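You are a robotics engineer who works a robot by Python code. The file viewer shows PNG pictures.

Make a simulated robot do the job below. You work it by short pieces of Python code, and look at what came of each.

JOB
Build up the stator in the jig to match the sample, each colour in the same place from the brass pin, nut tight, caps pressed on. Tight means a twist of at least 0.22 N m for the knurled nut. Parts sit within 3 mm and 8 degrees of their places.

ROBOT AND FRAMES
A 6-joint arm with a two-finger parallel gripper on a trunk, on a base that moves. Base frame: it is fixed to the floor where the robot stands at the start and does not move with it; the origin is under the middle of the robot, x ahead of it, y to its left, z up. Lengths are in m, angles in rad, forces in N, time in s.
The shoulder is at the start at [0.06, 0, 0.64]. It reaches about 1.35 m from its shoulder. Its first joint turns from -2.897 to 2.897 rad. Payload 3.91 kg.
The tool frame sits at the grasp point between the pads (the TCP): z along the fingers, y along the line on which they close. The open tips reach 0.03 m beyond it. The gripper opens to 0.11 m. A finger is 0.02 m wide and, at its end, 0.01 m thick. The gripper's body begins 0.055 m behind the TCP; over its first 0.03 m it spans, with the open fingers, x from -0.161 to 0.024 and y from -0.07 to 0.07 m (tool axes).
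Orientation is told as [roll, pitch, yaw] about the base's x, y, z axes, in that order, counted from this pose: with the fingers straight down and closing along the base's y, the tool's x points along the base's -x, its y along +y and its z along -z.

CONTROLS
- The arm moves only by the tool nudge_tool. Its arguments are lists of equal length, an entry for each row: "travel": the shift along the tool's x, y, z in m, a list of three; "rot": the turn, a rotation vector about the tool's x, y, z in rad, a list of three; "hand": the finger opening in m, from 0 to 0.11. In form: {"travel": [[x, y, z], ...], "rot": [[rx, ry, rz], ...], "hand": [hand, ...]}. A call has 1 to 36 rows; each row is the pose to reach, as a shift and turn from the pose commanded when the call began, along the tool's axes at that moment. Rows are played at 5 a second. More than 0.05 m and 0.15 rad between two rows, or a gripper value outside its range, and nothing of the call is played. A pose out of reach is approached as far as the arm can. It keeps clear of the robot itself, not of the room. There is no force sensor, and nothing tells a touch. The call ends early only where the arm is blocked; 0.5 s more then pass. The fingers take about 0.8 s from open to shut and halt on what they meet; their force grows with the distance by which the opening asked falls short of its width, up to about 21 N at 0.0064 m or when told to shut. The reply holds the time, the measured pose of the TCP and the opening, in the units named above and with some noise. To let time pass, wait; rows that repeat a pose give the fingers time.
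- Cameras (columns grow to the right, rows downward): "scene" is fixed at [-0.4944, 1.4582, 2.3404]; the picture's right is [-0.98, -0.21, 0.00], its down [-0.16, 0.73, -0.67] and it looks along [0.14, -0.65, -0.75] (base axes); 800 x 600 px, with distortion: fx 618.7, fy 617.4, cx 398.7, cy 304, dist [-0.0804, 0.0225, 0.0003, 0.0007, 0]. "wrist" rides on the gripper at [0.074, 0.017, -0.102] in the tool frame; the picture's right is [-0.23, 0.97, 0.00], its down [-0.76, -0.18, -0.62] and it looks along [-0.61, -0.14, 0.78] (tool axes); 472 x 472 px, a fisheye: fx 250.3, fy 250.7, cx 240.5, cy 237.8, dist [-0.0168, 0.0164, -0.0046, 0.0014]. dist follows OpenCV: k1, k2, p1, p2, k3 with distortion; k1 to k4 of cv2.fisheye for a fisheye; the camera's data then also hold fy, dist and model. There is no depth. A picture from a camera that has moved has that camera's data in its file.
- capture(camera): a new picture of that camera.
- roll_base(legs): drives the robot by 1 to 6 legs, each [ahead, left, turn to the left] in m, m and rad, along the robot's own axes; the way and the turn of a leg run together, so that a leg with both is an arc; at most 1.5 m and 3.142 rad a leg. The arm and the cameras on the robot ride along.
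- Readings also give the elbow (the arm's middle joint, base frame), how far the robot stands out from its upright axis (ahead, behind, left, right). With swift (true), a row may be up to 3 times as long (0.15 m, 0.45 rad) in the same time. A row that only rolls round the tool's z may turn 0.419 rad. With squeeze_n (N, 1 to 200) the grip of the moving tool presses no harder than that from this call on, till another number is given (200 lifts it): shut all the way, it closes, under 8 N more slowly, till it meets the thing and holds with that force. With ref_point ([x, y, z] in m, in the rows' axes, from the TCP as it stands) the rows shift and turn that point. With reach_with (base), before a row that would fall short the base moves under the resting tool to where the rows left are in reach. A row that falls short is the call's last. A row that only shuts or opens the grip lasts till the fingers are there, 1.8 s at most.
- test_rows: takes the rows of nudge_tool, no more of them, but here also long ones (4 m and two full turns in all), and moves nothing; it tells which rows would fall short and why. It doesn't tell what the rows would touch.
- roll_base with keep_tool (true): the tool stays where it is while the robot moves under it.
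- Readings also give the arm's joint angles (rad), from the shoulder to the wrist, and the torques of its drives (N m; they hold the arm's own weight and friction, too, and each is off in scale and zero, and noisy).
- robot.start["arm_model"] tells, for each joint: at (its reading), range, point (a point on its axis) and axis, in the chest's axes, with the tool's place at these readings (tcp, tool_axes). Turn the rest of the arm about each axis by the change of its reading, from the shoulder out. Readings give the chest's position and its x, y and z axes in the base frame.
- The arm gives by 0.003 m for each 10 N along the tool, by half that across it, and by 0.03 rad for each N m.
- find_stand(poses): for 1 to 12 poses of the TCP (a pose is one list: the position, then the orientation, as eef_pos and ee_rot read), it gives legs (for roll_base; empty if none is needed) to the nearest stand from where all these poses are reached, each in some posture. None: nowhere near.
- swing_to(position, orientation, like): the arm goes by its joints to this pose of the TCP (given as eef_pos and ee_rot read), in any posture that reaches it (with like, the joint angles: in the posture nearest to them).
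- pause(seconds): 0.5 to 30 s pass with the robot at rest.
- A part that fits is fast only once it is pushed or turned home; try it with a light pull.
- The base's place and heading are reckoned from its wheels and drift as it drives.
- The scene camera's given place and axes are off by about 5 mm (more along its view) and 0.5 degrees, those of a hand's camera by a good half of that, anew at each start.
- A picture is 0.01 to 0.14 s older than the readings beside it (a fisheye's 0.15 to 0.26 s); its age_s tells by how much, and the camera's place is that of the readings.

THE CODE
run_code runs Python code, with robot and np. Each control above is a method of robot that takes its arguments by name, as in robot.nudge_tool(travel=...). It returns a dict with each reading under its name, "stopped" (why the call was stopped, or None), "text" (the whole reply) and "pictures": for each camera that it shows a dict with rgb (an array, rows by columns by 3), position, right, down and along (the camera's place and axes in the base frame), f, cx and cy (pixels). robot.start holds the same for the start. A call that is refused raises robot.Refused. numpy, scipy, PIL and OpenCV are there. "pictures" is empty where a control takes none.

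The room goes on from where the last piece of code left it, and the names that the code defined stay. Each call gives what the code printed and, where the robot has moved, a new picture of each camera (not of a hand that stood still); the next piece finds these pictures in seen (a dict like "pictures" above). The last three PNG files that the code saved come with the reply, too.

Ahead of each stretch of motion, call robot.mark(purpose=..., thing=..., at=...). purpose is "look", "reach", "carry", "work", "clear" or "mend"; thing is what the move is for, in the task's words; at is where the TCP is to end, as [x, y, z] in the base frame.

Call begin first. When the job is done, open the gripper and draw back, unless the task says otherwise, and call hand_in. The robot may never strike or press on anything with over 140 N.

Request:
begin()

```text
The code runs in /workdir/runs/start0.
time: 0.0
eef_pos: [0.2767, -0.5254, 1.115]
ee_rot: [0.0, 0.001, -0.001]
opening: 0.1101
joint angles: [1.182, -0.038, 0.0, 1.532, -0.002, 1.644, -1.182]
joint torques: [-0.07, -19.64, -1.57, -19.33, 0.32, -0.07, -0.22]
elbow: [0.0681, -0.0229, 1.2348]
robot x, y, heading: [0.0004, -0.0044, -0.001]
stands out: [0.439, 0.305, 0.305, 0.596]
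chest position: [0.061, -0.0015, 0.6388]
chest axes: [[1.0, 0.0, -0.0017], [0.0, 1.0, 0.0017], [0.0017, -0.0017, 1.0]]
at 0 s; pictures: scene, wrist
```

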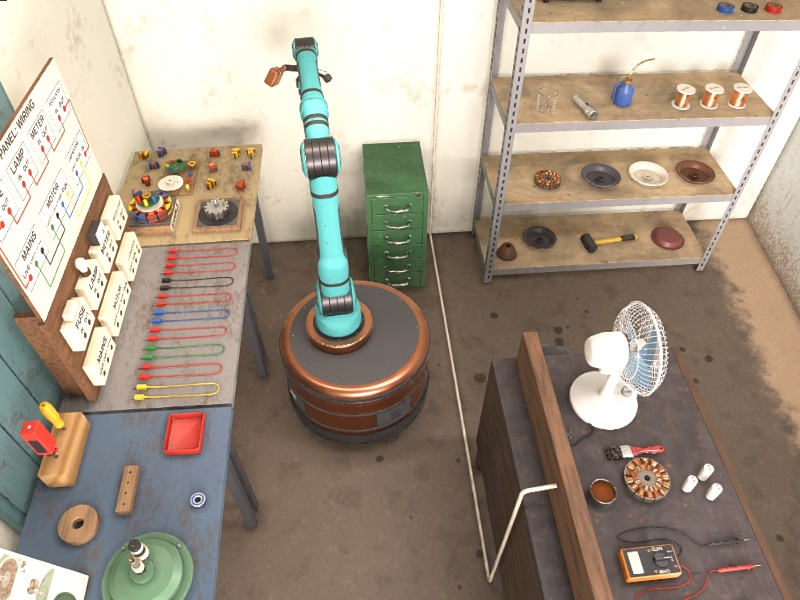

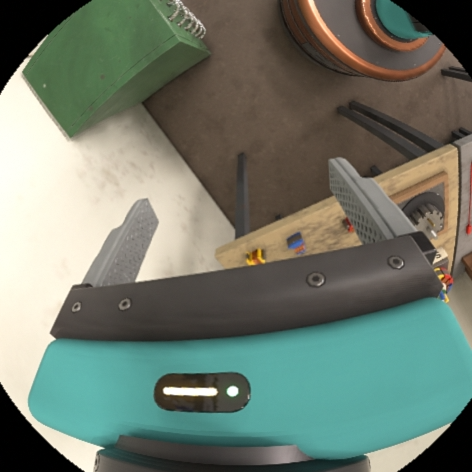

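```python
import numpy as np, cv2
from PIL import Image
s=robot.start
for k,v in s.items():
    if k not in('pictures',): print(k, v)
for c,p in s['pictures'].items():
    print(c,{k:(v if k!='rgb' else v.shape) for k,v in p.items()})
im=s['pictures']['scene']['rgb']
Image.fromarray(im[130:260,110:280]).resize((1190,910),Image.LANCZOS).save('a.png')
import os; print(os.listdir('.'))
```

```text
stopped None
text time: 0.0
eef_pos: [0.2767, -0.5254, 1.115]
ee_rot: [0.0, 0.001, -0.001]
opening: 0.1101
joint angles: [1.182, -0.038, 0.0, 1.532, -0.002, 1.644, -1.182]
joint torques: [-0.07, -19.64, -1.57, -19.33, 0.32, -0.07, -0.22]
elbow: [0.0681, -0.0229, 1.2348]
robot x, y, heading: [0.0004, -0.0044, -0.001]
stands out: [0.439, 0.305, 0.305, 0.596]
chest position: [0.061, -0.0015, 0.6388]
chest axes: [[1.0, 0.0, -0.0017], [0.0, 1.0, 0.0017], [0.0017, -0.0017, 1.0]]
time 0.0
eef_pos [0.2767, -0.5254, 1.115]
ee_rot [0.0, 0.001, -0.001]
opening 0.1101
joint angles [1.182, -0.038, 0.0, 1.532, -0.002, 1.644, -1.182]
joint torques [-0.07, -19.64, -1.57, -19.33, 0.32, -0.07, -0.22]
elbow [0.0681, -0.0229, 1.2348]
robot x, y, heading [0.0004, -0.0044, -0.001]
stands out [0.439, 0.305, 0.305, 0.596]
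chest position [0.061, -0.0015, 0.6388]
chest axes [[1.0, 0.0, -0.0017], [0.0, 1.0, 0.0017], [0.0017, -0.0017, 1.0]]
arm_model {'at': [1.18176, -0.03857, 0.0, 1.53292, -0.00105, 1.6448, -1.18246], 'range': [[-2.86234, 2.86234], [-1.46608, 2.05949], [0.0, 0.0], [0.03491, 2.56563], [-2.86234, 2.86234], [-2.00713, 2.00713], [-3.00197, 3.00197]], 'point': [[-0.0008, 0.0008, -0.1494], [-0.0011, 0.0011, 0.0006], [-0.004, 0.0077, 0.1783], [0.0068, -0.0195, 0.5948], [0.0716, -0.1777, 0.6547], [0.2123, -0.5209, 0.6839], [0.2124, -0.5212, 0.6139]], 'axis': [[0.0017, -0.0017, -1.0], [0.9252, 0.3794, 0.0009], [0.0, 0.0, 0.0], [0.9252, 0.3794, 0.0009], [0.3781, -0.9224, 0.0786], [0.9253, 0.3793, -0.0001], [0.0016, -0.0043, -1.0]], 'slides': [False, False, False, False, False, False, False], 'tcp': [0.2127, -0.5218, 0.4789], 'tool_axes': [[-1.0, -0.0007, -0.0016], [-0.0007, 1.0, -0.0043], [0.0016, -0.0043, -1.0]]}
scene {'position': array([-0.4944,  1.4582,  2.3404]), 'right': array([-0.977 , -0.2134,  0.    ]), 'down': array([-0.159 ,  0.7279, -0.667 ]), 'along': array([ 0.1423, -0.6516, -0.7451]), 'f': 618.7, 'cx': 398.7, 'cy': 304.0, 'fy': 617.4, 'dist': array([-0.0804,  0.0225,  0.0003,  0.0007,  0.    ]), 'model': 'radial', 'age_s': 0.118, 'rgb': (600, 800, 3)}
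wrist {'position': array([ 0.2026, -0.5088,  1.2185]), 'right': array([ 0.2277,  0.9737, -0.001 ]), 'down': array([ 0.763 , -0.1778,  0.6215]), 'along': array([ 0.605 , -0.1422, -0.7835]), 'f': 250.3, 'cx': 240.5, 'cy': 237.8, 'fy': 250.7, 'dist': array([-0.0168,  0.0164, -0.0046,  0.0014]), 'model': 'fisheye', 'age_s': 0.25, 'rgb': (472, 472, 3)}
['now.json', '.link', '.new', 'a.png', '.mark', '.shown', 'printed.txt', 'pics']
at 0 s; pictures: a.png
```

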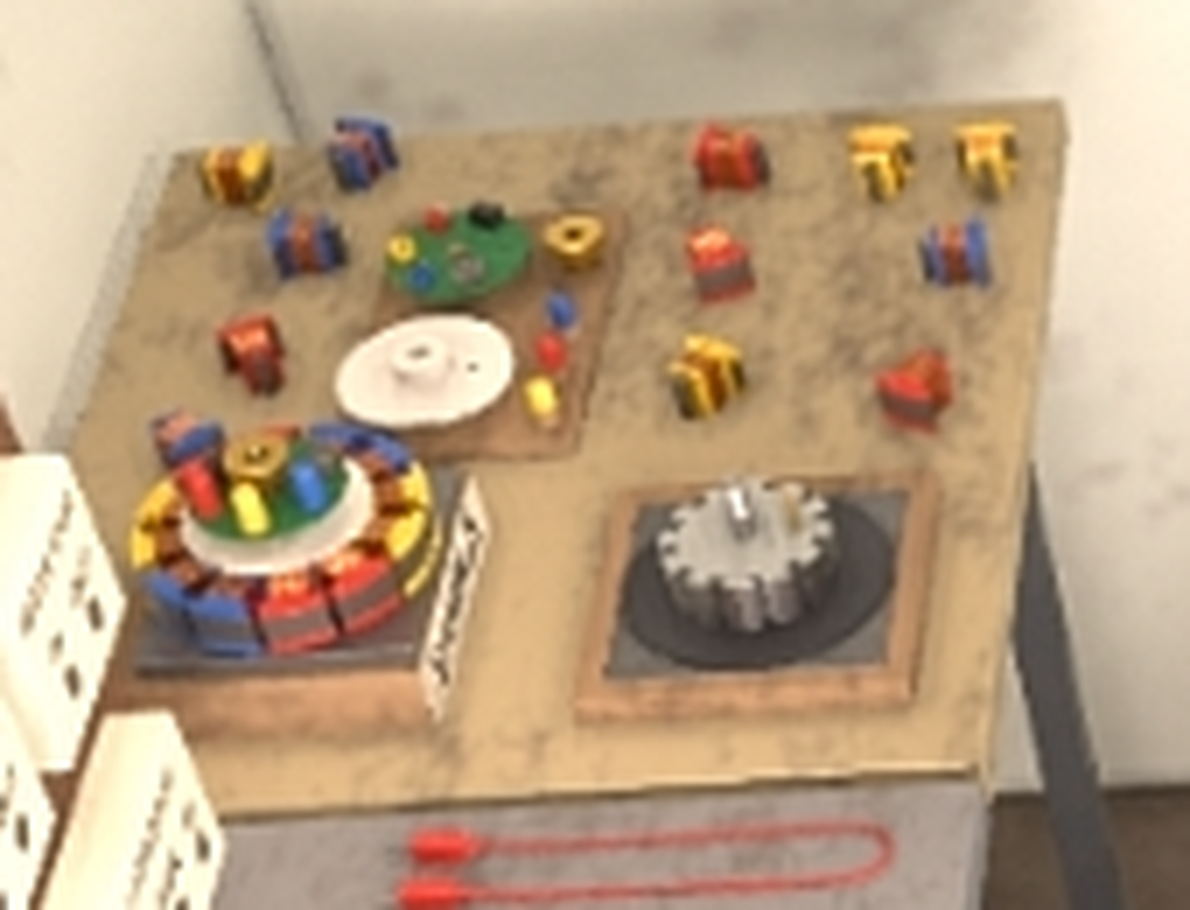

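```python
from scipy.spatial.transform import Rotation as Rot
def K_of(p): return np.array([[p['f'],0,p['cx']],[0,p['fy'],p['cy']],[0,0,1.]])
def Rc_of(p):
    R=np.array([p['right'],p['down'],p['along']],float).T
    u,_,vt=np.linalg.svd(R); return u@vt
def rays(p,uv):
    uv=np.array(uv,float).reshape(-1,1,2)
    if p['model']=='fisheye':
        x=(uv[:,0,0]-p['cx'])/p['f']; y=(uv[:,0,1]-p['cy'])/p['fy']
        td=np.hypot(x,y); t=td.copy(); k=p['dist']
        for _ in range(20): t=td/(1+k[0]*t**2+k[1]*t**4+k[2]*t**6+k[3]*t**8)
        s_=np.sin(t)/np.maximum(td,1e-9); d=np.stack([x*s_,y*s_,np.cos(t)],1)
    else:
        n=cv2.undistortPoints(uv,K_of(p),np.array(p['dist'])).reshape(-1,2)
        d=np.c_[n,np.ones(len(n))]; d/=np.linalg.norm(d,axis=1)[:,None]
    return d@Rc_of(p).T
def proj(p,P):
    P=np.array(P,float).reshape(-1,3); c=(P-p['position'])@Rc_of(p); k=p['dist']
    if p['model']=='fisheye':
        r=np.hypot(c[:,0],c[:,1]); t=np.arctan2(r,c[:,2]); td=t*(1+k[0]*t**2+k[1]*t**4+k[2]*t**6+k[3]*t**8)
        s_=td/np.maximum(r,1e-12); return np.stack([p['f']*c[:,0]*s_+p['cx'],p['fy']*c[:,1]*s_+p['cy']],1)
    return cv2.projectPoints(c,np.zeros(3),np.zeros(3),K_of(p),np.array(k))[0].reshape(-1,2)
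def onz(p,uv,z):
    d=rays(p,uv); t=(z-p['position'][2])/d[:,2]; return p['position']+d*t[:,None]
def tri(obs):
    A=np.zeros((3,3));b=np.zeros(3)
    for p,uv in obs:
        d=rays(p,uv)[0];M=np.eye(3)-np.outer(d,d);A+=M;b+=M@p['position']
    X=np.linalg.solve(A,b); return X,[np.round(proj(p,X)[0]-np.array(uv),1) for p,uv in obs]
def crop(p,x0,y0,x1,y1,sc,name,grid=True):
    im=Image.fromarray(p['rgb'][y0:y1,x0:x1]).resize(((x1-x0)*sc,(y1-y0)*sc),Image.BICUBIC)
    a=np.array(im)
    if grid:
        st=10 if sc>=6 else 20
        for x in range(-(-x0//st)*st,x1,st):
            X=int((x-x0+.5)*sc); cv2.line(a,(X,0),(X,8),(0,255,255),1); cv2.putText(a,str(x),(X-12,20),0,0.4,(0,255,255),1)
        for y in range(-(-y0//st)*st,y1,st):
            Y=int((y-y0+.5)*sc); cv2.line(a,(0,Y),(8,Y),(0,255,255),1); cv2.putText(a,str(y),(10,Y+4),0,0.4,(0,255,255),1)
    Image.fromarray(a).save(name); return a
S0=s['pictures']['scene'];W0=s['pictures']['wrist']
crop(W0,200,120,472,320,4,'b.png')
crop(S0,230,20,350,130,8,'c.png')
np.set_printoptions(precision=4,suppress=True,linewidth=150)
print(tri([(S0,(261.5,144.5)),(W0,(216,250))]))
print(tri([(S0,(251,240)),(W0,(458,142))]))
print(tri([(S0,(246.5,166.5)),(W0,(296,241))]))
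```

```text
(array([ 0.5605, -0.6472,  0.8125]), [array([3.3, 2.9]), array([0.7, 8.2])])
(array([ 0.3823, -0.0678,  0.8116]), [array([3.1, 1.3]), array([1.2, 5.5])])
(array([ 0.5601, -0.4709,  0.8241]), [array([2.7, 2.3]), array([0.6, 6.7])])
at 0 s; pictures: b.png, c.png
```

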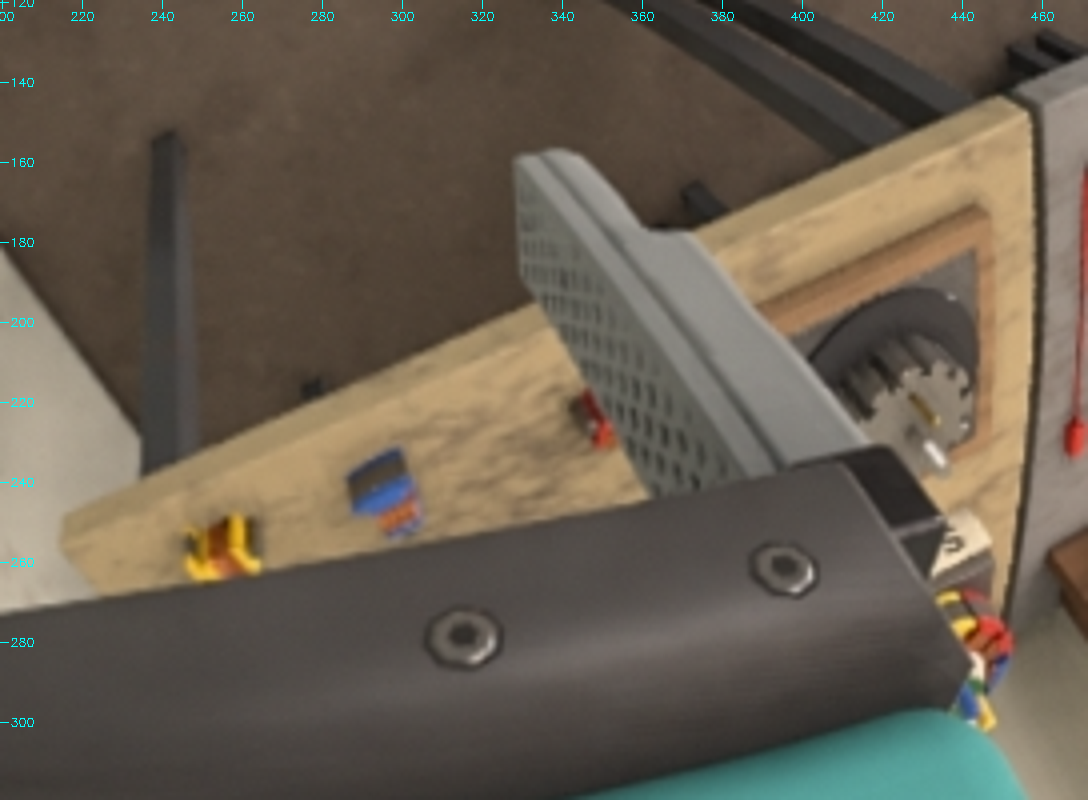

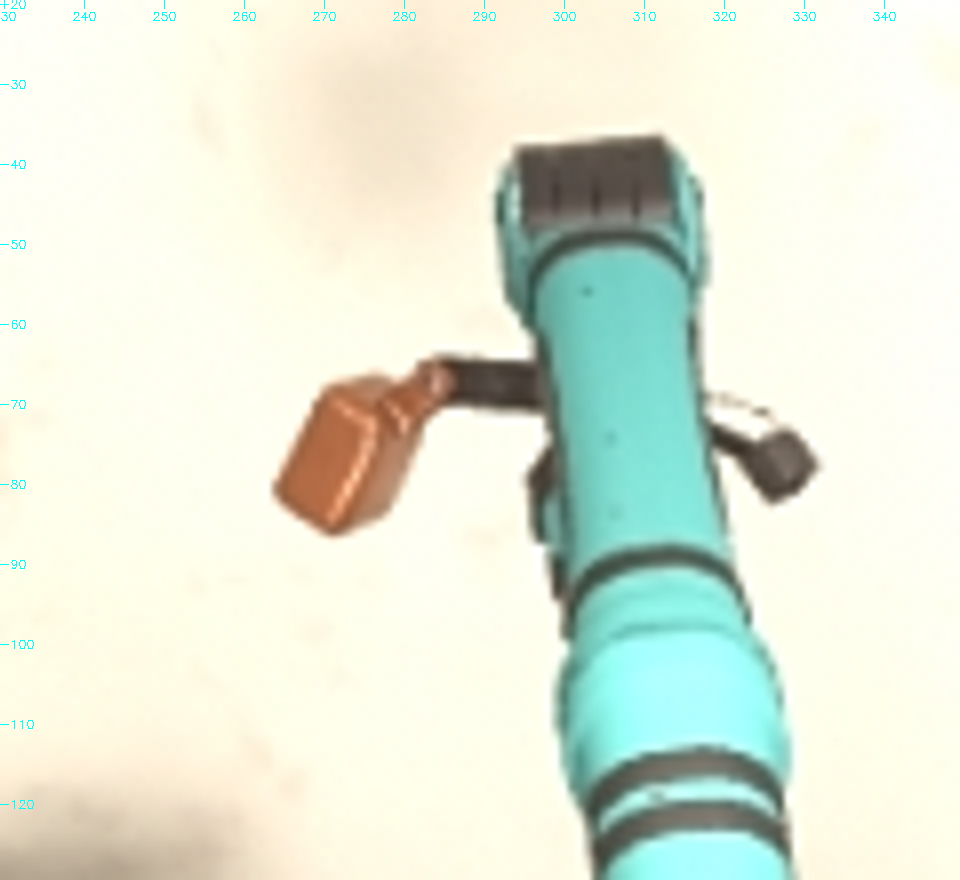

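```python
def e2p(x,y): return (110+(x+.5)/7-.5,130+(y+.5)/7-.5)
pts={'tblFR':(1060,100,0),'tblFL':(170,155,0),'tblNR':(985,770,0),'jig':(745,540,.05),'sample':(280,500,.09),'white':(425,370,.02),'green':(460,255,.02),'nut':(573,235,.03),'capB':(560,310,.02),'capR':(550,350,.02),'capY':(541,397,.02),
'Y1':(238,175,.02),'B1':(363,152,.02),'B2':(305,245,.02),'R1':(252,350,.02),'R2':(730,157,.02),'R3':(720,262,.02),'Y2':(705,378,.02),'Y3':(882,160,.02),'Y4':(987,157,.02),'B3':(957,253,.02),'R4':(916,390,.02),'B4':(188,437,.02)}
for k,(x,y,h) in pts.items(): print(k,onz(S0,e2p(x,y),0.80+h)[0])
for n,uv,z in [('panel top far',(51,59),1.4),('panel top far',(51,59),1.3),('panel base',(110,178),0.95),('panel base',(125,215),0.85),('wall/floor',(300,243),0),('wall/floor',(470,236),0)]: print(n,onz(S0,uv,z)[0])
crop(S0,0,40,280,300,4,'a.png')
```

```text
tblFR [ 0.5957 -0.6871  0.8   ]
tblFL [ 1.1312 -0.521   0.8   ]
tblNR [ 0.4065 -0.0856  0.8   ]
jig [ 0.5761 -0.1834  0.85  ]
sample [ 0.8114 -0.12    0.89  ]
white [ 0.848 -0.324  0.82 ]
green [ 0.8798 -0.4331  0.82  ]
nut [ 0.812  -0.4529  0.83  ]
capB [ 0.7949 -0.3938  0.82  ]
capR [ 0.7835 -0.3564  0.82  ]
capY [ 0.7687 -0.3137  0.82  ]
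Y1 [ 1.0565 -0.4837  0.82  ]
B1 [ 0.9902 -0.5214  0.82  ]
B2 [ 0.9789 -0.4242  0.82  ]
R1 [ 0.9595 -0.3215  0.82  ]
R2 [ 0.7602 -0.5606  0.82  ]
R3 [ 0.7205 -0.4574  0.82  ]
Y2 [ 0.6816 -0.3495  0.82  ]
Y3 [ 0.6659 -0.5761  0.82  ]
Y4 [ 0.6032 -0.5919  0.82  ]
B3 [ 0.5834 -0.4942  0.82  ]
R4 [ 0.5559 -0.3636  0.82  ]
B4 [ 0.956  -0.2383  0.82  ]
panel top far [ 1.0608 -0.1951  1.4   ]
panel top far [ 1.2261 -0.3709  1.3   ]
panel base [ 0.9769 -0.1517  0.95  ]
panel base [ 0.9006 -0.0672  0.85  ]
wall/floor [ 0.5895 -0.9189  0.    ]
wall/floor [-0.3303 -1.1789  0.    ]
at 0 s; pictures: a.png
```

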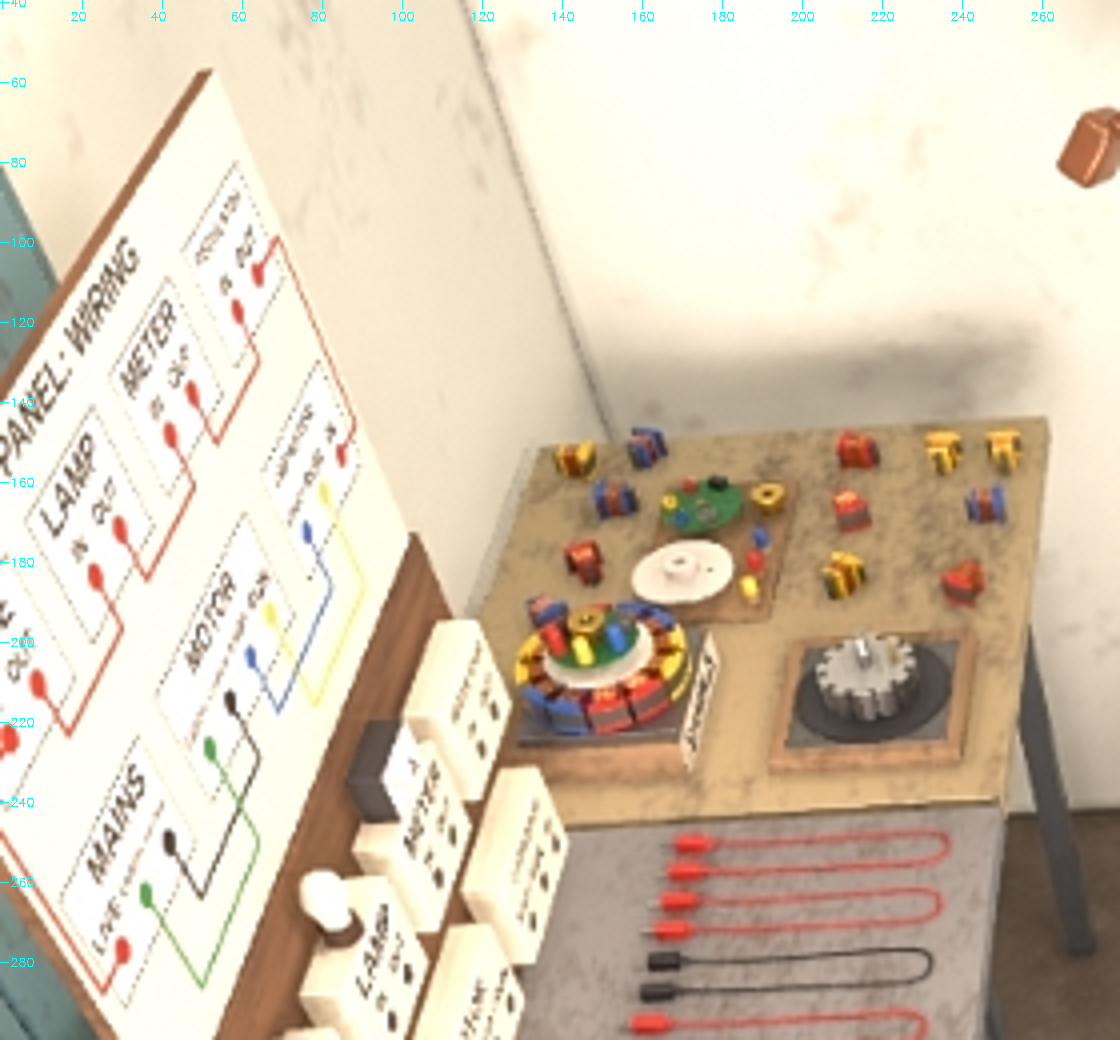

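```python
th=np.radians(17.5);U=np.array([np.cos(th),np.sin(th)]);V=np.array([-np.sin(th),np.cos(th)])
def uv_(P): return np.array([P[:2]@U,P[:2]@V,P[2]])
for n,px,z in [('cab bottom L',(370,287),0),('cab bottom R',(426,287),0),('cabtop FL',(366,196),.6),('cabtop FR',(427,193),.6),('cabtop FL',(366,196),.65),('leg far',(270,278),0),('leg near',(266,377),0),('base c top',(355,338),.37),('base left edge',(280,342),.37),('base right',(431,335),.37),('base far',(355,280),.37)]:
    P=onz(S0,px,z)[0];print(n,P,uv_(P))
for n,px in [('cab corner',(210,55)),('leg',(243,153)),('leg2',(340,109)),('leg3',(354,102))]:
    P=onz(W0,px,0)[0];print(n,P,uv_(P))
print(robot.find_stand(poses=[[1.05,-0.47,0.82,0,0,0],[1.05,-0.47,0.93,0,0,0],[0.56,-0.17,0.84,0,0,0],[0.56,-0.57,0.82,0,0,0]])['text'])
crop(S0,230,130,480,450,3,'a.png')
crop(W0,0,0,472,236,2,'b.png')
```

```text
cab bottom L [ 0.124 -0.673  0.   ] [-0.0841 -0.6792  0.    ]
cab bottom R [-0.1608 -0.7352  0.    ] [-0.3745 -0.6529  0.    ]
cabtop FL [ 0.1208 -0.67    0.6   ] [-0.0862 -0.6753  0.6   ]
cabtop FR [-0.1429 -0.7497  0.6   ] [-0.3617 -0.672   0.6   ]
cabtop FL [ 0.1031 -0.6088  0.65  ] [-0.0847 -0.6117  0.65  ]
leg far [ 0.6584 -0.6241  0.    ] [ 0.4402 -0.7932  0.    ]
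leg near [ 0.4541 -0.0157  0.    ] [ 0.4283 -0.1515  0.    ]
base c top [ 0.0162 -0.0449  0.37  ] [ 0.002  -0.0477  0.37  ]
base left edge [0.3091 0.0409 0.37  ] [ 0.307 -0.054  0.37 ]
base right [-0.2836 -0.1266  0.37  ] [-0.3085 -0.0354  0.37  ]
base far [ 0.1017 -0.3635  0.37  ] [-0.0123 -0.3772  0.37  ]
cab corner [ 0.0934 -0.6252  0.    ] [-0.099  -0.6243  0.    ]
leg [ 0.614  -0.5932  0.    ] [ 0.4072 -0.7504  0.    ]
leg2 [ 0.4656 -0.0668  0.    ] [ 0.424  -0.2037  0.    ]
leg3 [0.4352 0.0139 0.    ] [ 0.4193 -0.1176  0.    ]
legs: [[0.15, -0.3, 0.0]]
at 0 s; pictures: scene, wrist, a.png, b.png
```

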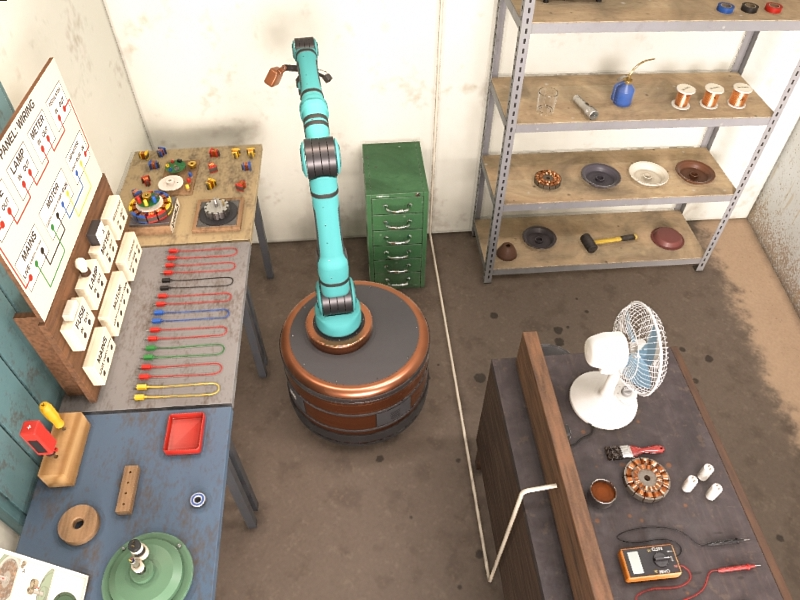

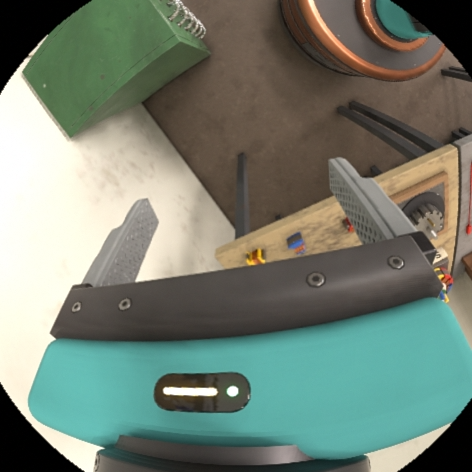

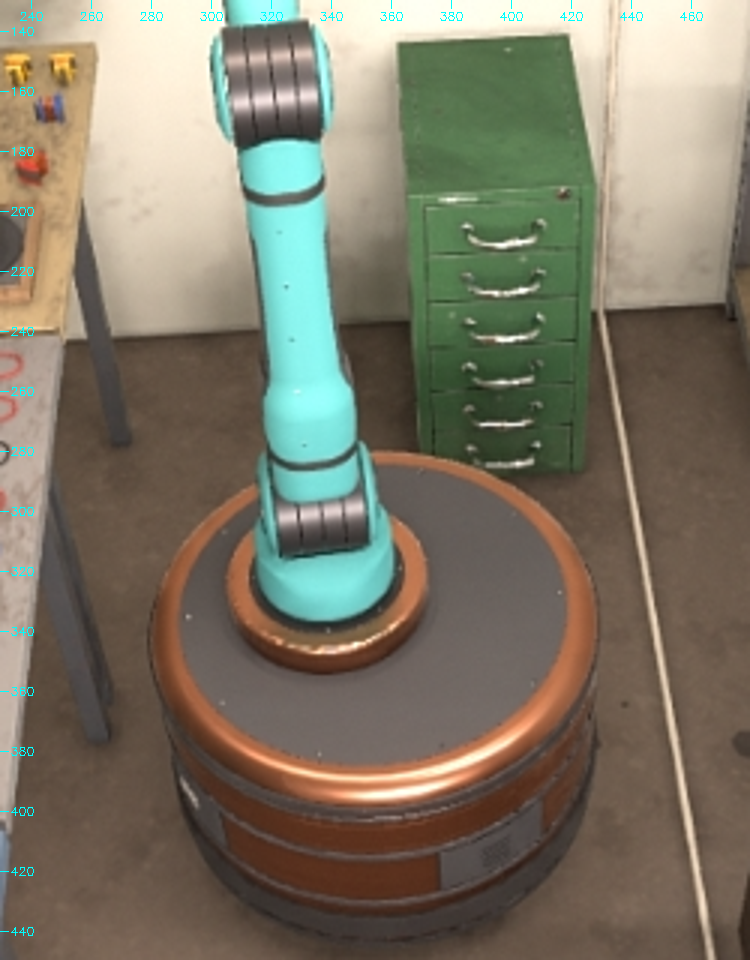

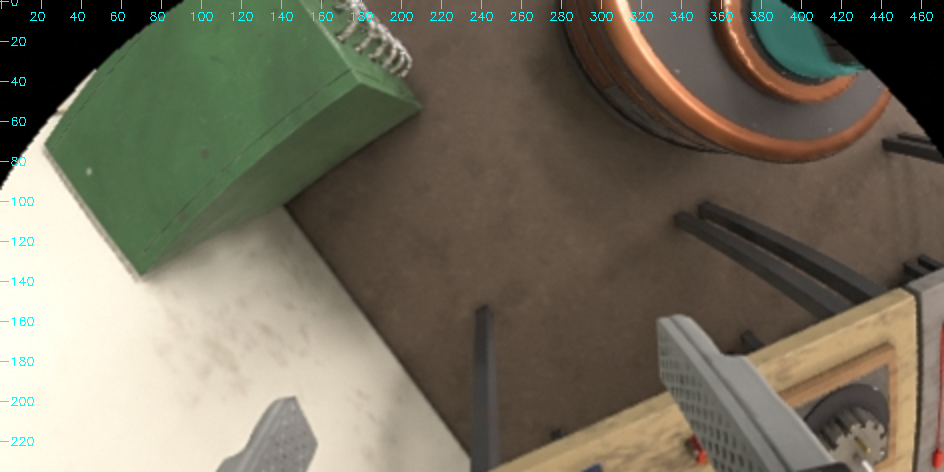

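```python
import time
rs=[robot.capture(camera='wrist') for i in range(8)]
print(rs[0]['text'])
for r in rs: print(r['time'],r['eef_pos'],r['ee_rot'],r['opening'],r['pictures']['wrist']['position'],r['pictures']['wrist']['along'],r['joint angles'],r['robot x, y, heading'])
A=np.array([r['pictures']['wrist']['rgb'] for r in rs]).astype(float)
print(A.std(0).mean())
print(open('now.json').read()[:1500]); print(os.listdir('pics'))
```

```text
taken
Traceback (most recent call last):
  File "code5", line 5, in <module>
    for r in rs: print(r['time'],r['eef_pos'],r['ee_rot'],r['opening'],r['pictures']['wrist']['position'],r['pictures']['wrist']['along'],r['joint angles'],r['robot x, y, heading'])
                       ~^^^^^^^^
KeyError: 'time'
at 0 s; pictures: none, as the robot has not moved
```

```python
print(rs[0].keys())
for r in rs: p=r['pictures']['wrist'];print(p['position'],p['along'],p['right'],p['age_s'])
A=np.array([r['pictures']['wrist']['rgb'] for r in rs]).astype(float)
print(A.std(0).mean())
t=robot.test_rows(travel=[[0,0,0]],rot=[[0,0,0]],hand=[0.11]);print(t['text'],t.keys())
```

```text
dict_keys(['stopped', 'text', 'taken', 'pictures'])
[ 0.2026 -0.5088  1.2185] [ 0.605  -0.1422 -0.7835] [ 0.2277  0.9737 -0.001 ] 0.25
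[ 0.2026 -0.5088  1.2185] [ 0.605  -0.1422 -0.7835] [ 0.2277  0.9737 -0.001 ] 0.25
[ 0.2026 -0.5088  1.2185] [ 0.605  -0.1422 -0.7835] [ 0.2277  0.9737 -0.001 ] 0.25
[ 0.2026 -0.5088  1.2185] [ 0.605  -0.1422 -0.7835] [ 0.2277  0.9737 -0.001 ] 0.25
[ 0.2026 -0.5088  1.2185] [ 0.605  -0.1422 -0.7835] [ 0.2277  0.9737 -0.001 ] 0.25
[ 0.2026 -0.5088  1.2185] [ 0.605  -0.1422 -0.7835] [ 0.2277  0.9737 -0.001 ] 0.25
[ 0.2026 -0.5088  1.2185] [ 0.605  -0.1422 -0.7835] [ 0.2277  0.9737 -0.001 ] 0.25
[ 0.2026 -0.5088  1.2185] [ 0.605  -0.1422 -0.7835] [ 0.2277  0.9737 -0.001 ] 0.25
4.979196309362018
every row is in reach dict_keys(['stopped', 'text', 'every row is in reach', 'pictures'])
at 0 s; pictures: scene, wrist
```

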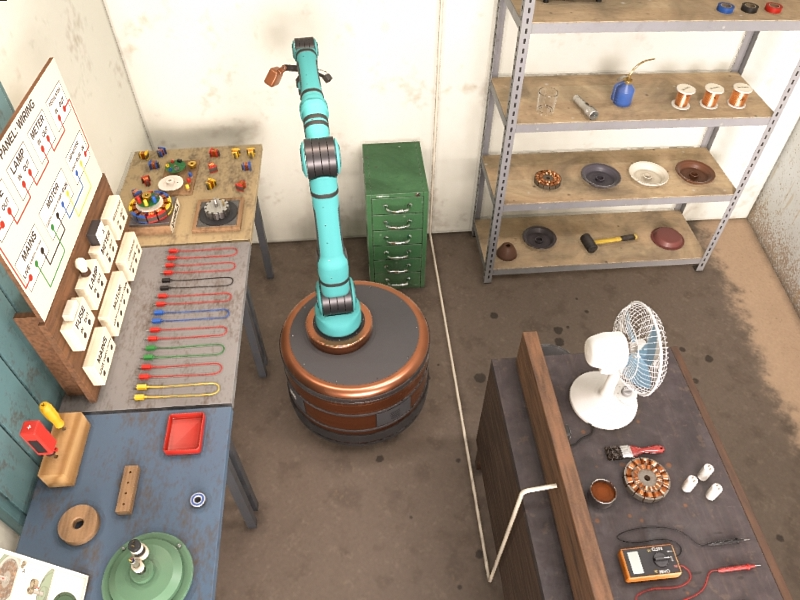

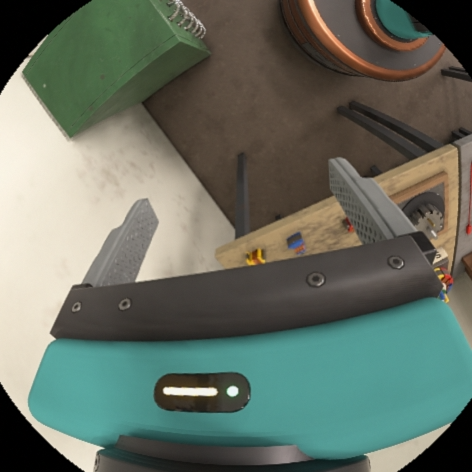

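```python
R0=np.diag([-1.,1,-1])
def Rtool(rpy): return Rot.from_euler('xyz',rpy).as_matrix()@R0
def Ryaw(y): return Rtool([0,0,y])
LOG=[]
def avgcap(cam='wrist',n=6):
    ps=[robot.capture(camera=cam)['pictures'][cam] for i in range(n)]
    p=dict(ps[-1]); p['f32']=np.mean([q['rgb'] for q in ps],0).astype(np.float32); p['rgb']=np.clip(p['f32']+.5,0,255).astype(np.uint8); return p
robot.mark(purpose='reach',thing='stator parts (stand at the table)',at=[0.349,-0.754,1.115])
r=robot.roll_base(legs=[[0.072,-0.229,0.0]])
print(r['text']); LOG.append(r)
```

```text
time: 2.1
eef_pos: [0.3494, -0.7522, 1.1151]
ee_rot: [-0.001, 0.004, 0.004]
opening: 0.1101
joint angles: [1.182, -0.037, 0.0, 1.532, -0.002, 1.646, -1.183]
joint torques: [0.05, -21.14, -1.31, -20.95, 0.31, -0.11, -0.06]
elbow: [0.1423, -0.2488, 1.2342]
robot x, y, heading: [0.0713, -0.2259, 0.007]
stands out: [0.44, 0.305, 0.305, 0.596]
chest position: [0.1321, -0.2273, 0.6404]
chest axes: [[1.0, 0.003, -0.0017], [-0.003, 1.0, 0.0019], [0.0017, -0.0019, 1.0]]
at 2 s; pictures: scene, wrist
```

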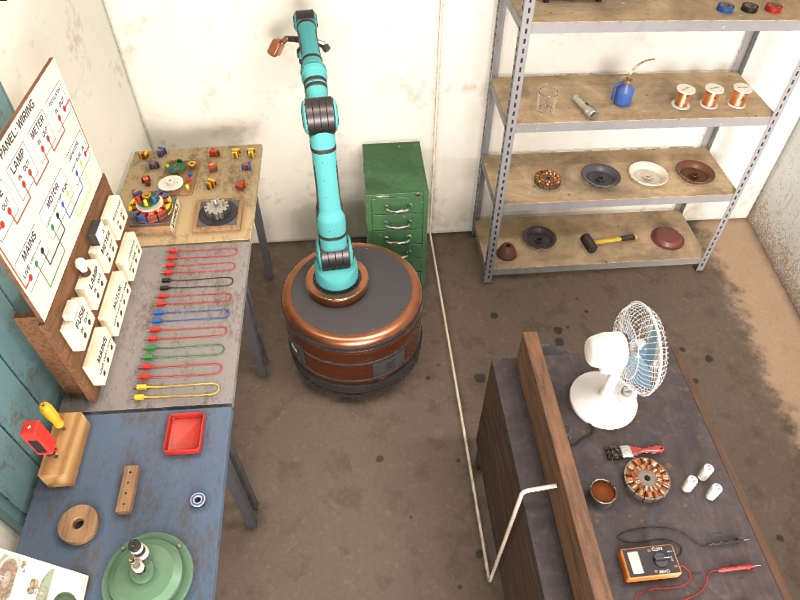

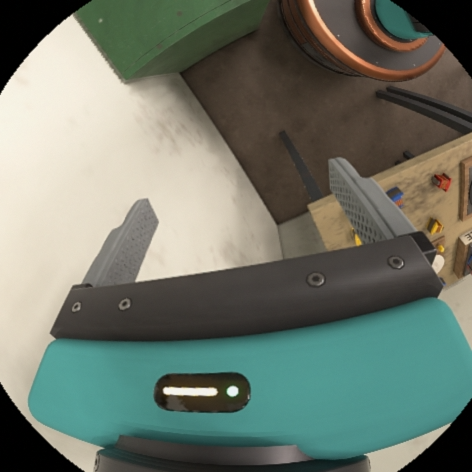

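```python
from scipy.spatial.transform import Slerp
def rd_pose(r): return np.array(r['eef_pos'],float),Rtool(r['ee_rot'])
for rr,pp in [(s,W0),(r,r['pictures']['wrist'])]:
    P,R=rd_pose(rr); print(R.T@(pp['position']-P), (R.T@Rc_of(pp)).T.ravel())
class C: pass
cmd=C(); cmd.P=np.array([0.3490,-0.7522,1.1155]); cmd.R=Rtool([0,0.001,0.002]); cmd.h=0.11
def rows_from(poses):
    tr=[(cmd.R.T@(np.array(P)-cmd.P)).tolist() for P,R,h in poses]
    ro=[Rot.from_matrix(cmd.R.T@R).as_rotvec().tolist() for P,R,h in poses]
    return tr,ro,[float(np.clip(h,0,0.11)) for P,R,h in poses]
def play(poses,**kw):
    out=None
    for i in range(0,len(poses),36):
        ch=poses[i:i+36]; tr,ro,ha=rows_from(ch)
        out=robot.nudge_tool(travel=tr,rot=ro,hand=ha,**kw); LOG.append(out)
        cmd.P,cmd.R,cmd.h=np.array(ch[-1][0],float),ch[-1][1],ch[-1][2]
        out['cmdP'],out['cmdR']=cmd.P.copy(),cmd.R.copy()
        if out['stopped']: print('STOPPED',out['stopped']); break
    return out
def line(P,R=None,h=None,v=0.04,w=0.13,n=None,ease=True):
    R=cmd.R if R is None else R; h=cmd.h if h is None else h; P=np.array(P,float)
    rv=Rot.from_matrix(cmd.R.T@R).as_rotvec(); d=np.linalg.norm(P-cmd.P)
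    if n is None: n=int(max(1,np.ceil(max(d/v,np.linalg.norm(rv)/w))))
    if ease and n>=4:
        n+=1; wts=np.ones(n); wts[0]=wts[-1]=0.5
    else: wts=np.ones(n)
    ss=np.cumsum(wts)/wts.sum()
    return [(cmd.P+(P-cmd.P)*t,cmd.R@Rot.from_rotvec(rv*t).as_matrix(),cmd.h+(h-cmd.h)*t) for t in ss]
def show(r):
    print('t',r['time'],'P',r['eef_pos'],'rot',r['ee_rot'],'open',r['opening'],'stop',r['stopped'],'dP(mm)',np.round((np.array(r['eef_pos'])-cmd.P)*1000,1))
    print('  q',r['joint angles'],'tau',r['joint torques'])
robot.mark(purpose='look',thing='coils and jig',at=[0.60,-0.38,1.0])
r=play(line([0.60,-0.38,1.0],Ryaw(0.3)));show(r)
V_={}
V_['L1']=avgcap();V_['L1']['rd']=r
P,R=rd_pose(r);pp=V_['L1'];print(R.T@(pp['position']-P), (R.T@Rc_of(pp)).T.ravel());print(cmd.R.T@(pp['position']-cmd.P), (cmd.R.T@Rc_of(pp)).T.ravel())
crop(V_['L1'],0,0,472,300,3,'a.png')
```

```text
Traceback (most recent call last):
  File "code8", line 4, in <module>
    for rr,pp in [(s,W0),(r,r['pictures']['wrist'])]:
                            ~~~~~~~~~~~~~^^^^^^^^^
KeyError: 'wrist'
at 2 s; pictures: none, as the robot has not moved
```

```python
for rr,pp in [(s,W0),(r,seen['wrist'])]:
    P,R=rd_pose(rr); print(R.T@(pp['position']-P), (R.T@Rc_of(pp)).T.ravel())
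class C: pass
cmd=C(); cmd.P=np.array([0.3490,-0.7522,1.1155]); cmd.R=Rtool([0,0.001,0.002]); cmd.h=0.11
def rows_from(poses):
    tr=[(cmd.R.T@(np.array(P)-cmd.P)).tolist() for P,R,h in poses]
    ro=[Rot.from_matrix(cmd.R.T@R).as_rotvec().tolist() for P,R,h in poses]
    return tr,ro,[float(np.clip(h,0,0.11)) for P,R,h in poses]
def play(poses,**kw):
    out=None
    for i in range(0,len(poses),36):
        ch=poses[i:i+36]; tr,ro,ha=rows_from(ch)
        out=robot.nudge_tool(travel=tr,rot=ro,hand=ha,**kw); LOG.append(out)
        cmd.P,cmd.R,cmd.h=np.array(ch[-1][0],float),ch[-1][1],ch[-1][2]
        out['cmdP'],out['cmdR']=cmd.P.copy(),cmd.R.copy()
        if out['stopped']: print('STOPPED',out['stopped']); break
    return out
def line(P,R=None,h=None,v=0.04,w=0.13,n=None,ease=True):
    R=cmd.R if R is None else R; h=cmd.h if h is None else h; P=np.array(P,float)
    rv=Rot.from_matrix(cmd.R.T@R).as_rotvec(); d=np.linalg.norm(P-cmd.P)
    if n is None: n=int(max(1,np.ceil(max(d/v,np.linalg.norm(rv)/w))))
    if ease and n>=4:
        n+=1; wts=np.ones(n); wts[0]=wts[-1]=0.5
    else: wts=np.ones(n)
    ss=np.cumsum(wts)/wts.sum()
    return [(cmd.P+(P-cmd.P)*t,cmd.R@Rot.from_rotvec(rv*t).as_matrix(),cmd.h+(h-cmd.h)*t) for t in ss]
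def show(r):
    print('t',r['time'],'P',r['eef_pos'],'rot',r['ee_rot'],'open',r['opening'],'stop',r['stopped'],'dP(mm)',np.round((np.array(r['eef_pos'])-cmd.P)*1000,1))
    print('  q',r['joint angles'],'tau',r['joint torques'])
robot.mark(purpose='look',thing='coils and jig',at=[0.60,-0.38,1.0])
r=play(line([0.60,-0.38,1.0],Ryaw(0.3)));show(r)
V_={}
V_['L1']=avgcap();V_['L1']['rd']=r
P,R=rd_pose(r);pp=V_['L1'];print(R.T@(pp['position']-P), (R.T@Rc_of(pp)).T.ravel());print(cmd.R.T@(pp['position']-cmd.P), (cmd.R.T@Rc_of(pp)).T.ravel())
crop(V_['L1'],0,0,472,300,3,'a.png')
```

```text
[ 0.0742  0.0165 -0.1034] [-0.2267  0.974   0.0007 -0.7626 -0.177  -0.6222 -0.6059 -0.1416  0.7828]
[ 0.074   0.0176 -0.103 ] [-0.227   0.9739 -0.0021 -0.7612 -0.1788 -0.6234 -0.6075 -0.1399  0.7819]
t 5.8 P [0.5995, -0.3779, 0.9993] rot [0.002, 0.0, 0.299] open 0.1101 stop None dP(mm) [-0.5  2.1 -0.7]
  q [0.319, -0.176, 0.0, 1.878, 0.003, 1.438, -0.618] tau [-0.51, -13.03, -2.09, -21.59, 0.33, -0.12, -0.06]
[ 0.0731  0.0162 -0.1027] [-0.2252  0.9743 -0.0001 -0.7624 -0.1764 -0.6226 -0.6066 -0.1401  0.7826]
[ 0.073   0.0182 -0.102 ] [-0.2262  0.9741 -0.0021 -0.7623 -0.1784 -0.6222 -0.6064 -0.1392  0.7829]
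at 6 s; pictures: scene, wrist, a.png
```

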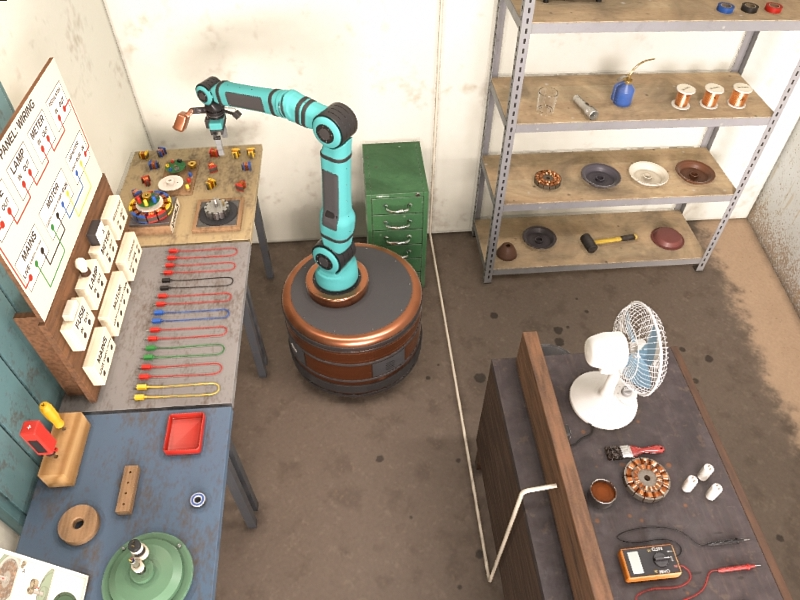

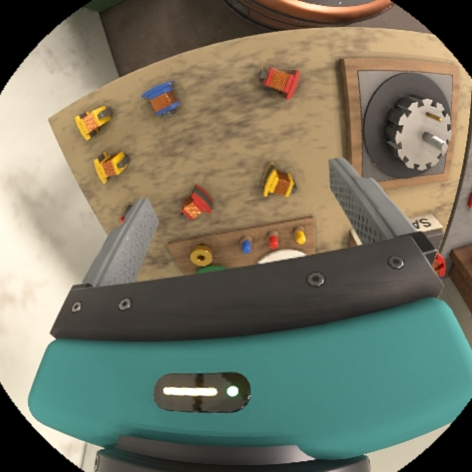

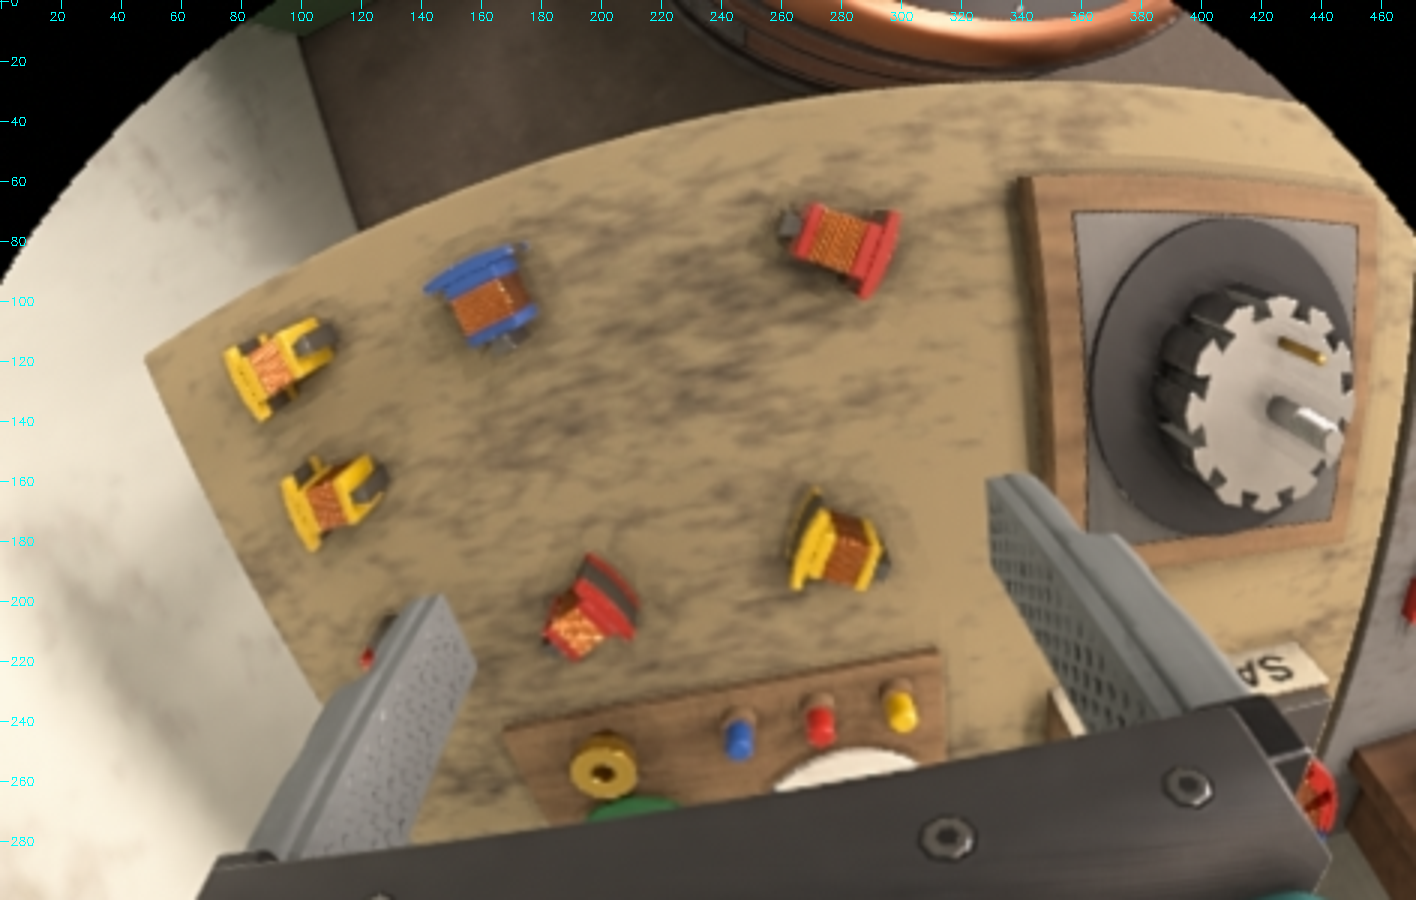

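```python
L1=V_['L1']
print('corner',tri([(W0,(215.5,255.5)),(L1,(48,118.5))]))
print('stud',tri([(W0,(434.3,235.5)),(L1,(444.5,147))]))
print('pin',tri([(W0,(433,224)),(L1,(440,119))]))
print('board',tri([(W0,(446,175)),(L1,(458,66))]))
def topview(p,c,z,half,res,name=None,yaw=0,grid=None):
    # plan view: up = +x (turned by yaw), left = +y
    n=int(2*half/res); a=(np.arange(n)+.5)*res-half
    X,Y=np.meshgrid(-a,-a,indexing='ij'); cy,sy=np.cos(yaw),np.sin(yaw)
    Pw=np.stack([c[0]+cy*X-sy*Y,c[1]+sy*X+cy*Y,np.full_like(X,z)],-1).reshape(-1,3)
    uv=proj(p,Pw).reshape(n,n,2).astype(np.float32)
    im=cv2.remap(p.get('f32',p['rgb'].astype(np.float32)),uv[...,0],uv[...,1],cv2.INTER_CUBIC)
    im=np.clip(im,0,255).astype(np.uint8)
    if grid:
        for g in np.arange(-np.floor(half/grid)*grid,half,grid):
            i=int((half-g)/res)
            cv2.line(im,(0,i),(8,i),(0,255,255),1);cv2.putText(im,'%.0f'%(1000*(g+(c[0] if yaw==0 else 0))),(10,i+4),0,0.4,(0,255,255),1)
            cv2.line(im,(i,0),(i,8),(0,255,255),1);cv2.putText(im,'%.0f'%(1000*(g+(c[1] if yaw==0 else 0))),(i-14,20),0,0.4,(0,255,255),1)
    if name: Image.fromarray(im).save(name)
    return im
topview(L1,(0.68,-0.33),0.80,0.33,0.0006,'a.png',grid=0.05)
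crop(L1,250,55,320,115,14,'b.png')
crop(L1,65,70,190,190,8,'c.png');
```

```text
corner (array([ 0.5671, -0.6544,  0.7974]), [array([-0.4,  0.8]), array([ 1., -1.])])
stud (array([ 0.553 , -0.1568,  0.8826]), [array([1.2, 0.5]), array([-2.2, -1.2])])
pin (array([ 0.5251, -0.1661,  0.8741]), [array([0.3, 0.1]), array([-0.6, -0.2])])
board (array([ 0.4418, -0.1064,  0.8217]), [array([0.5, 0.1]), array([-0.9, -0.3])])
at 6 s; pictures: a.png, b.png, c.png
```

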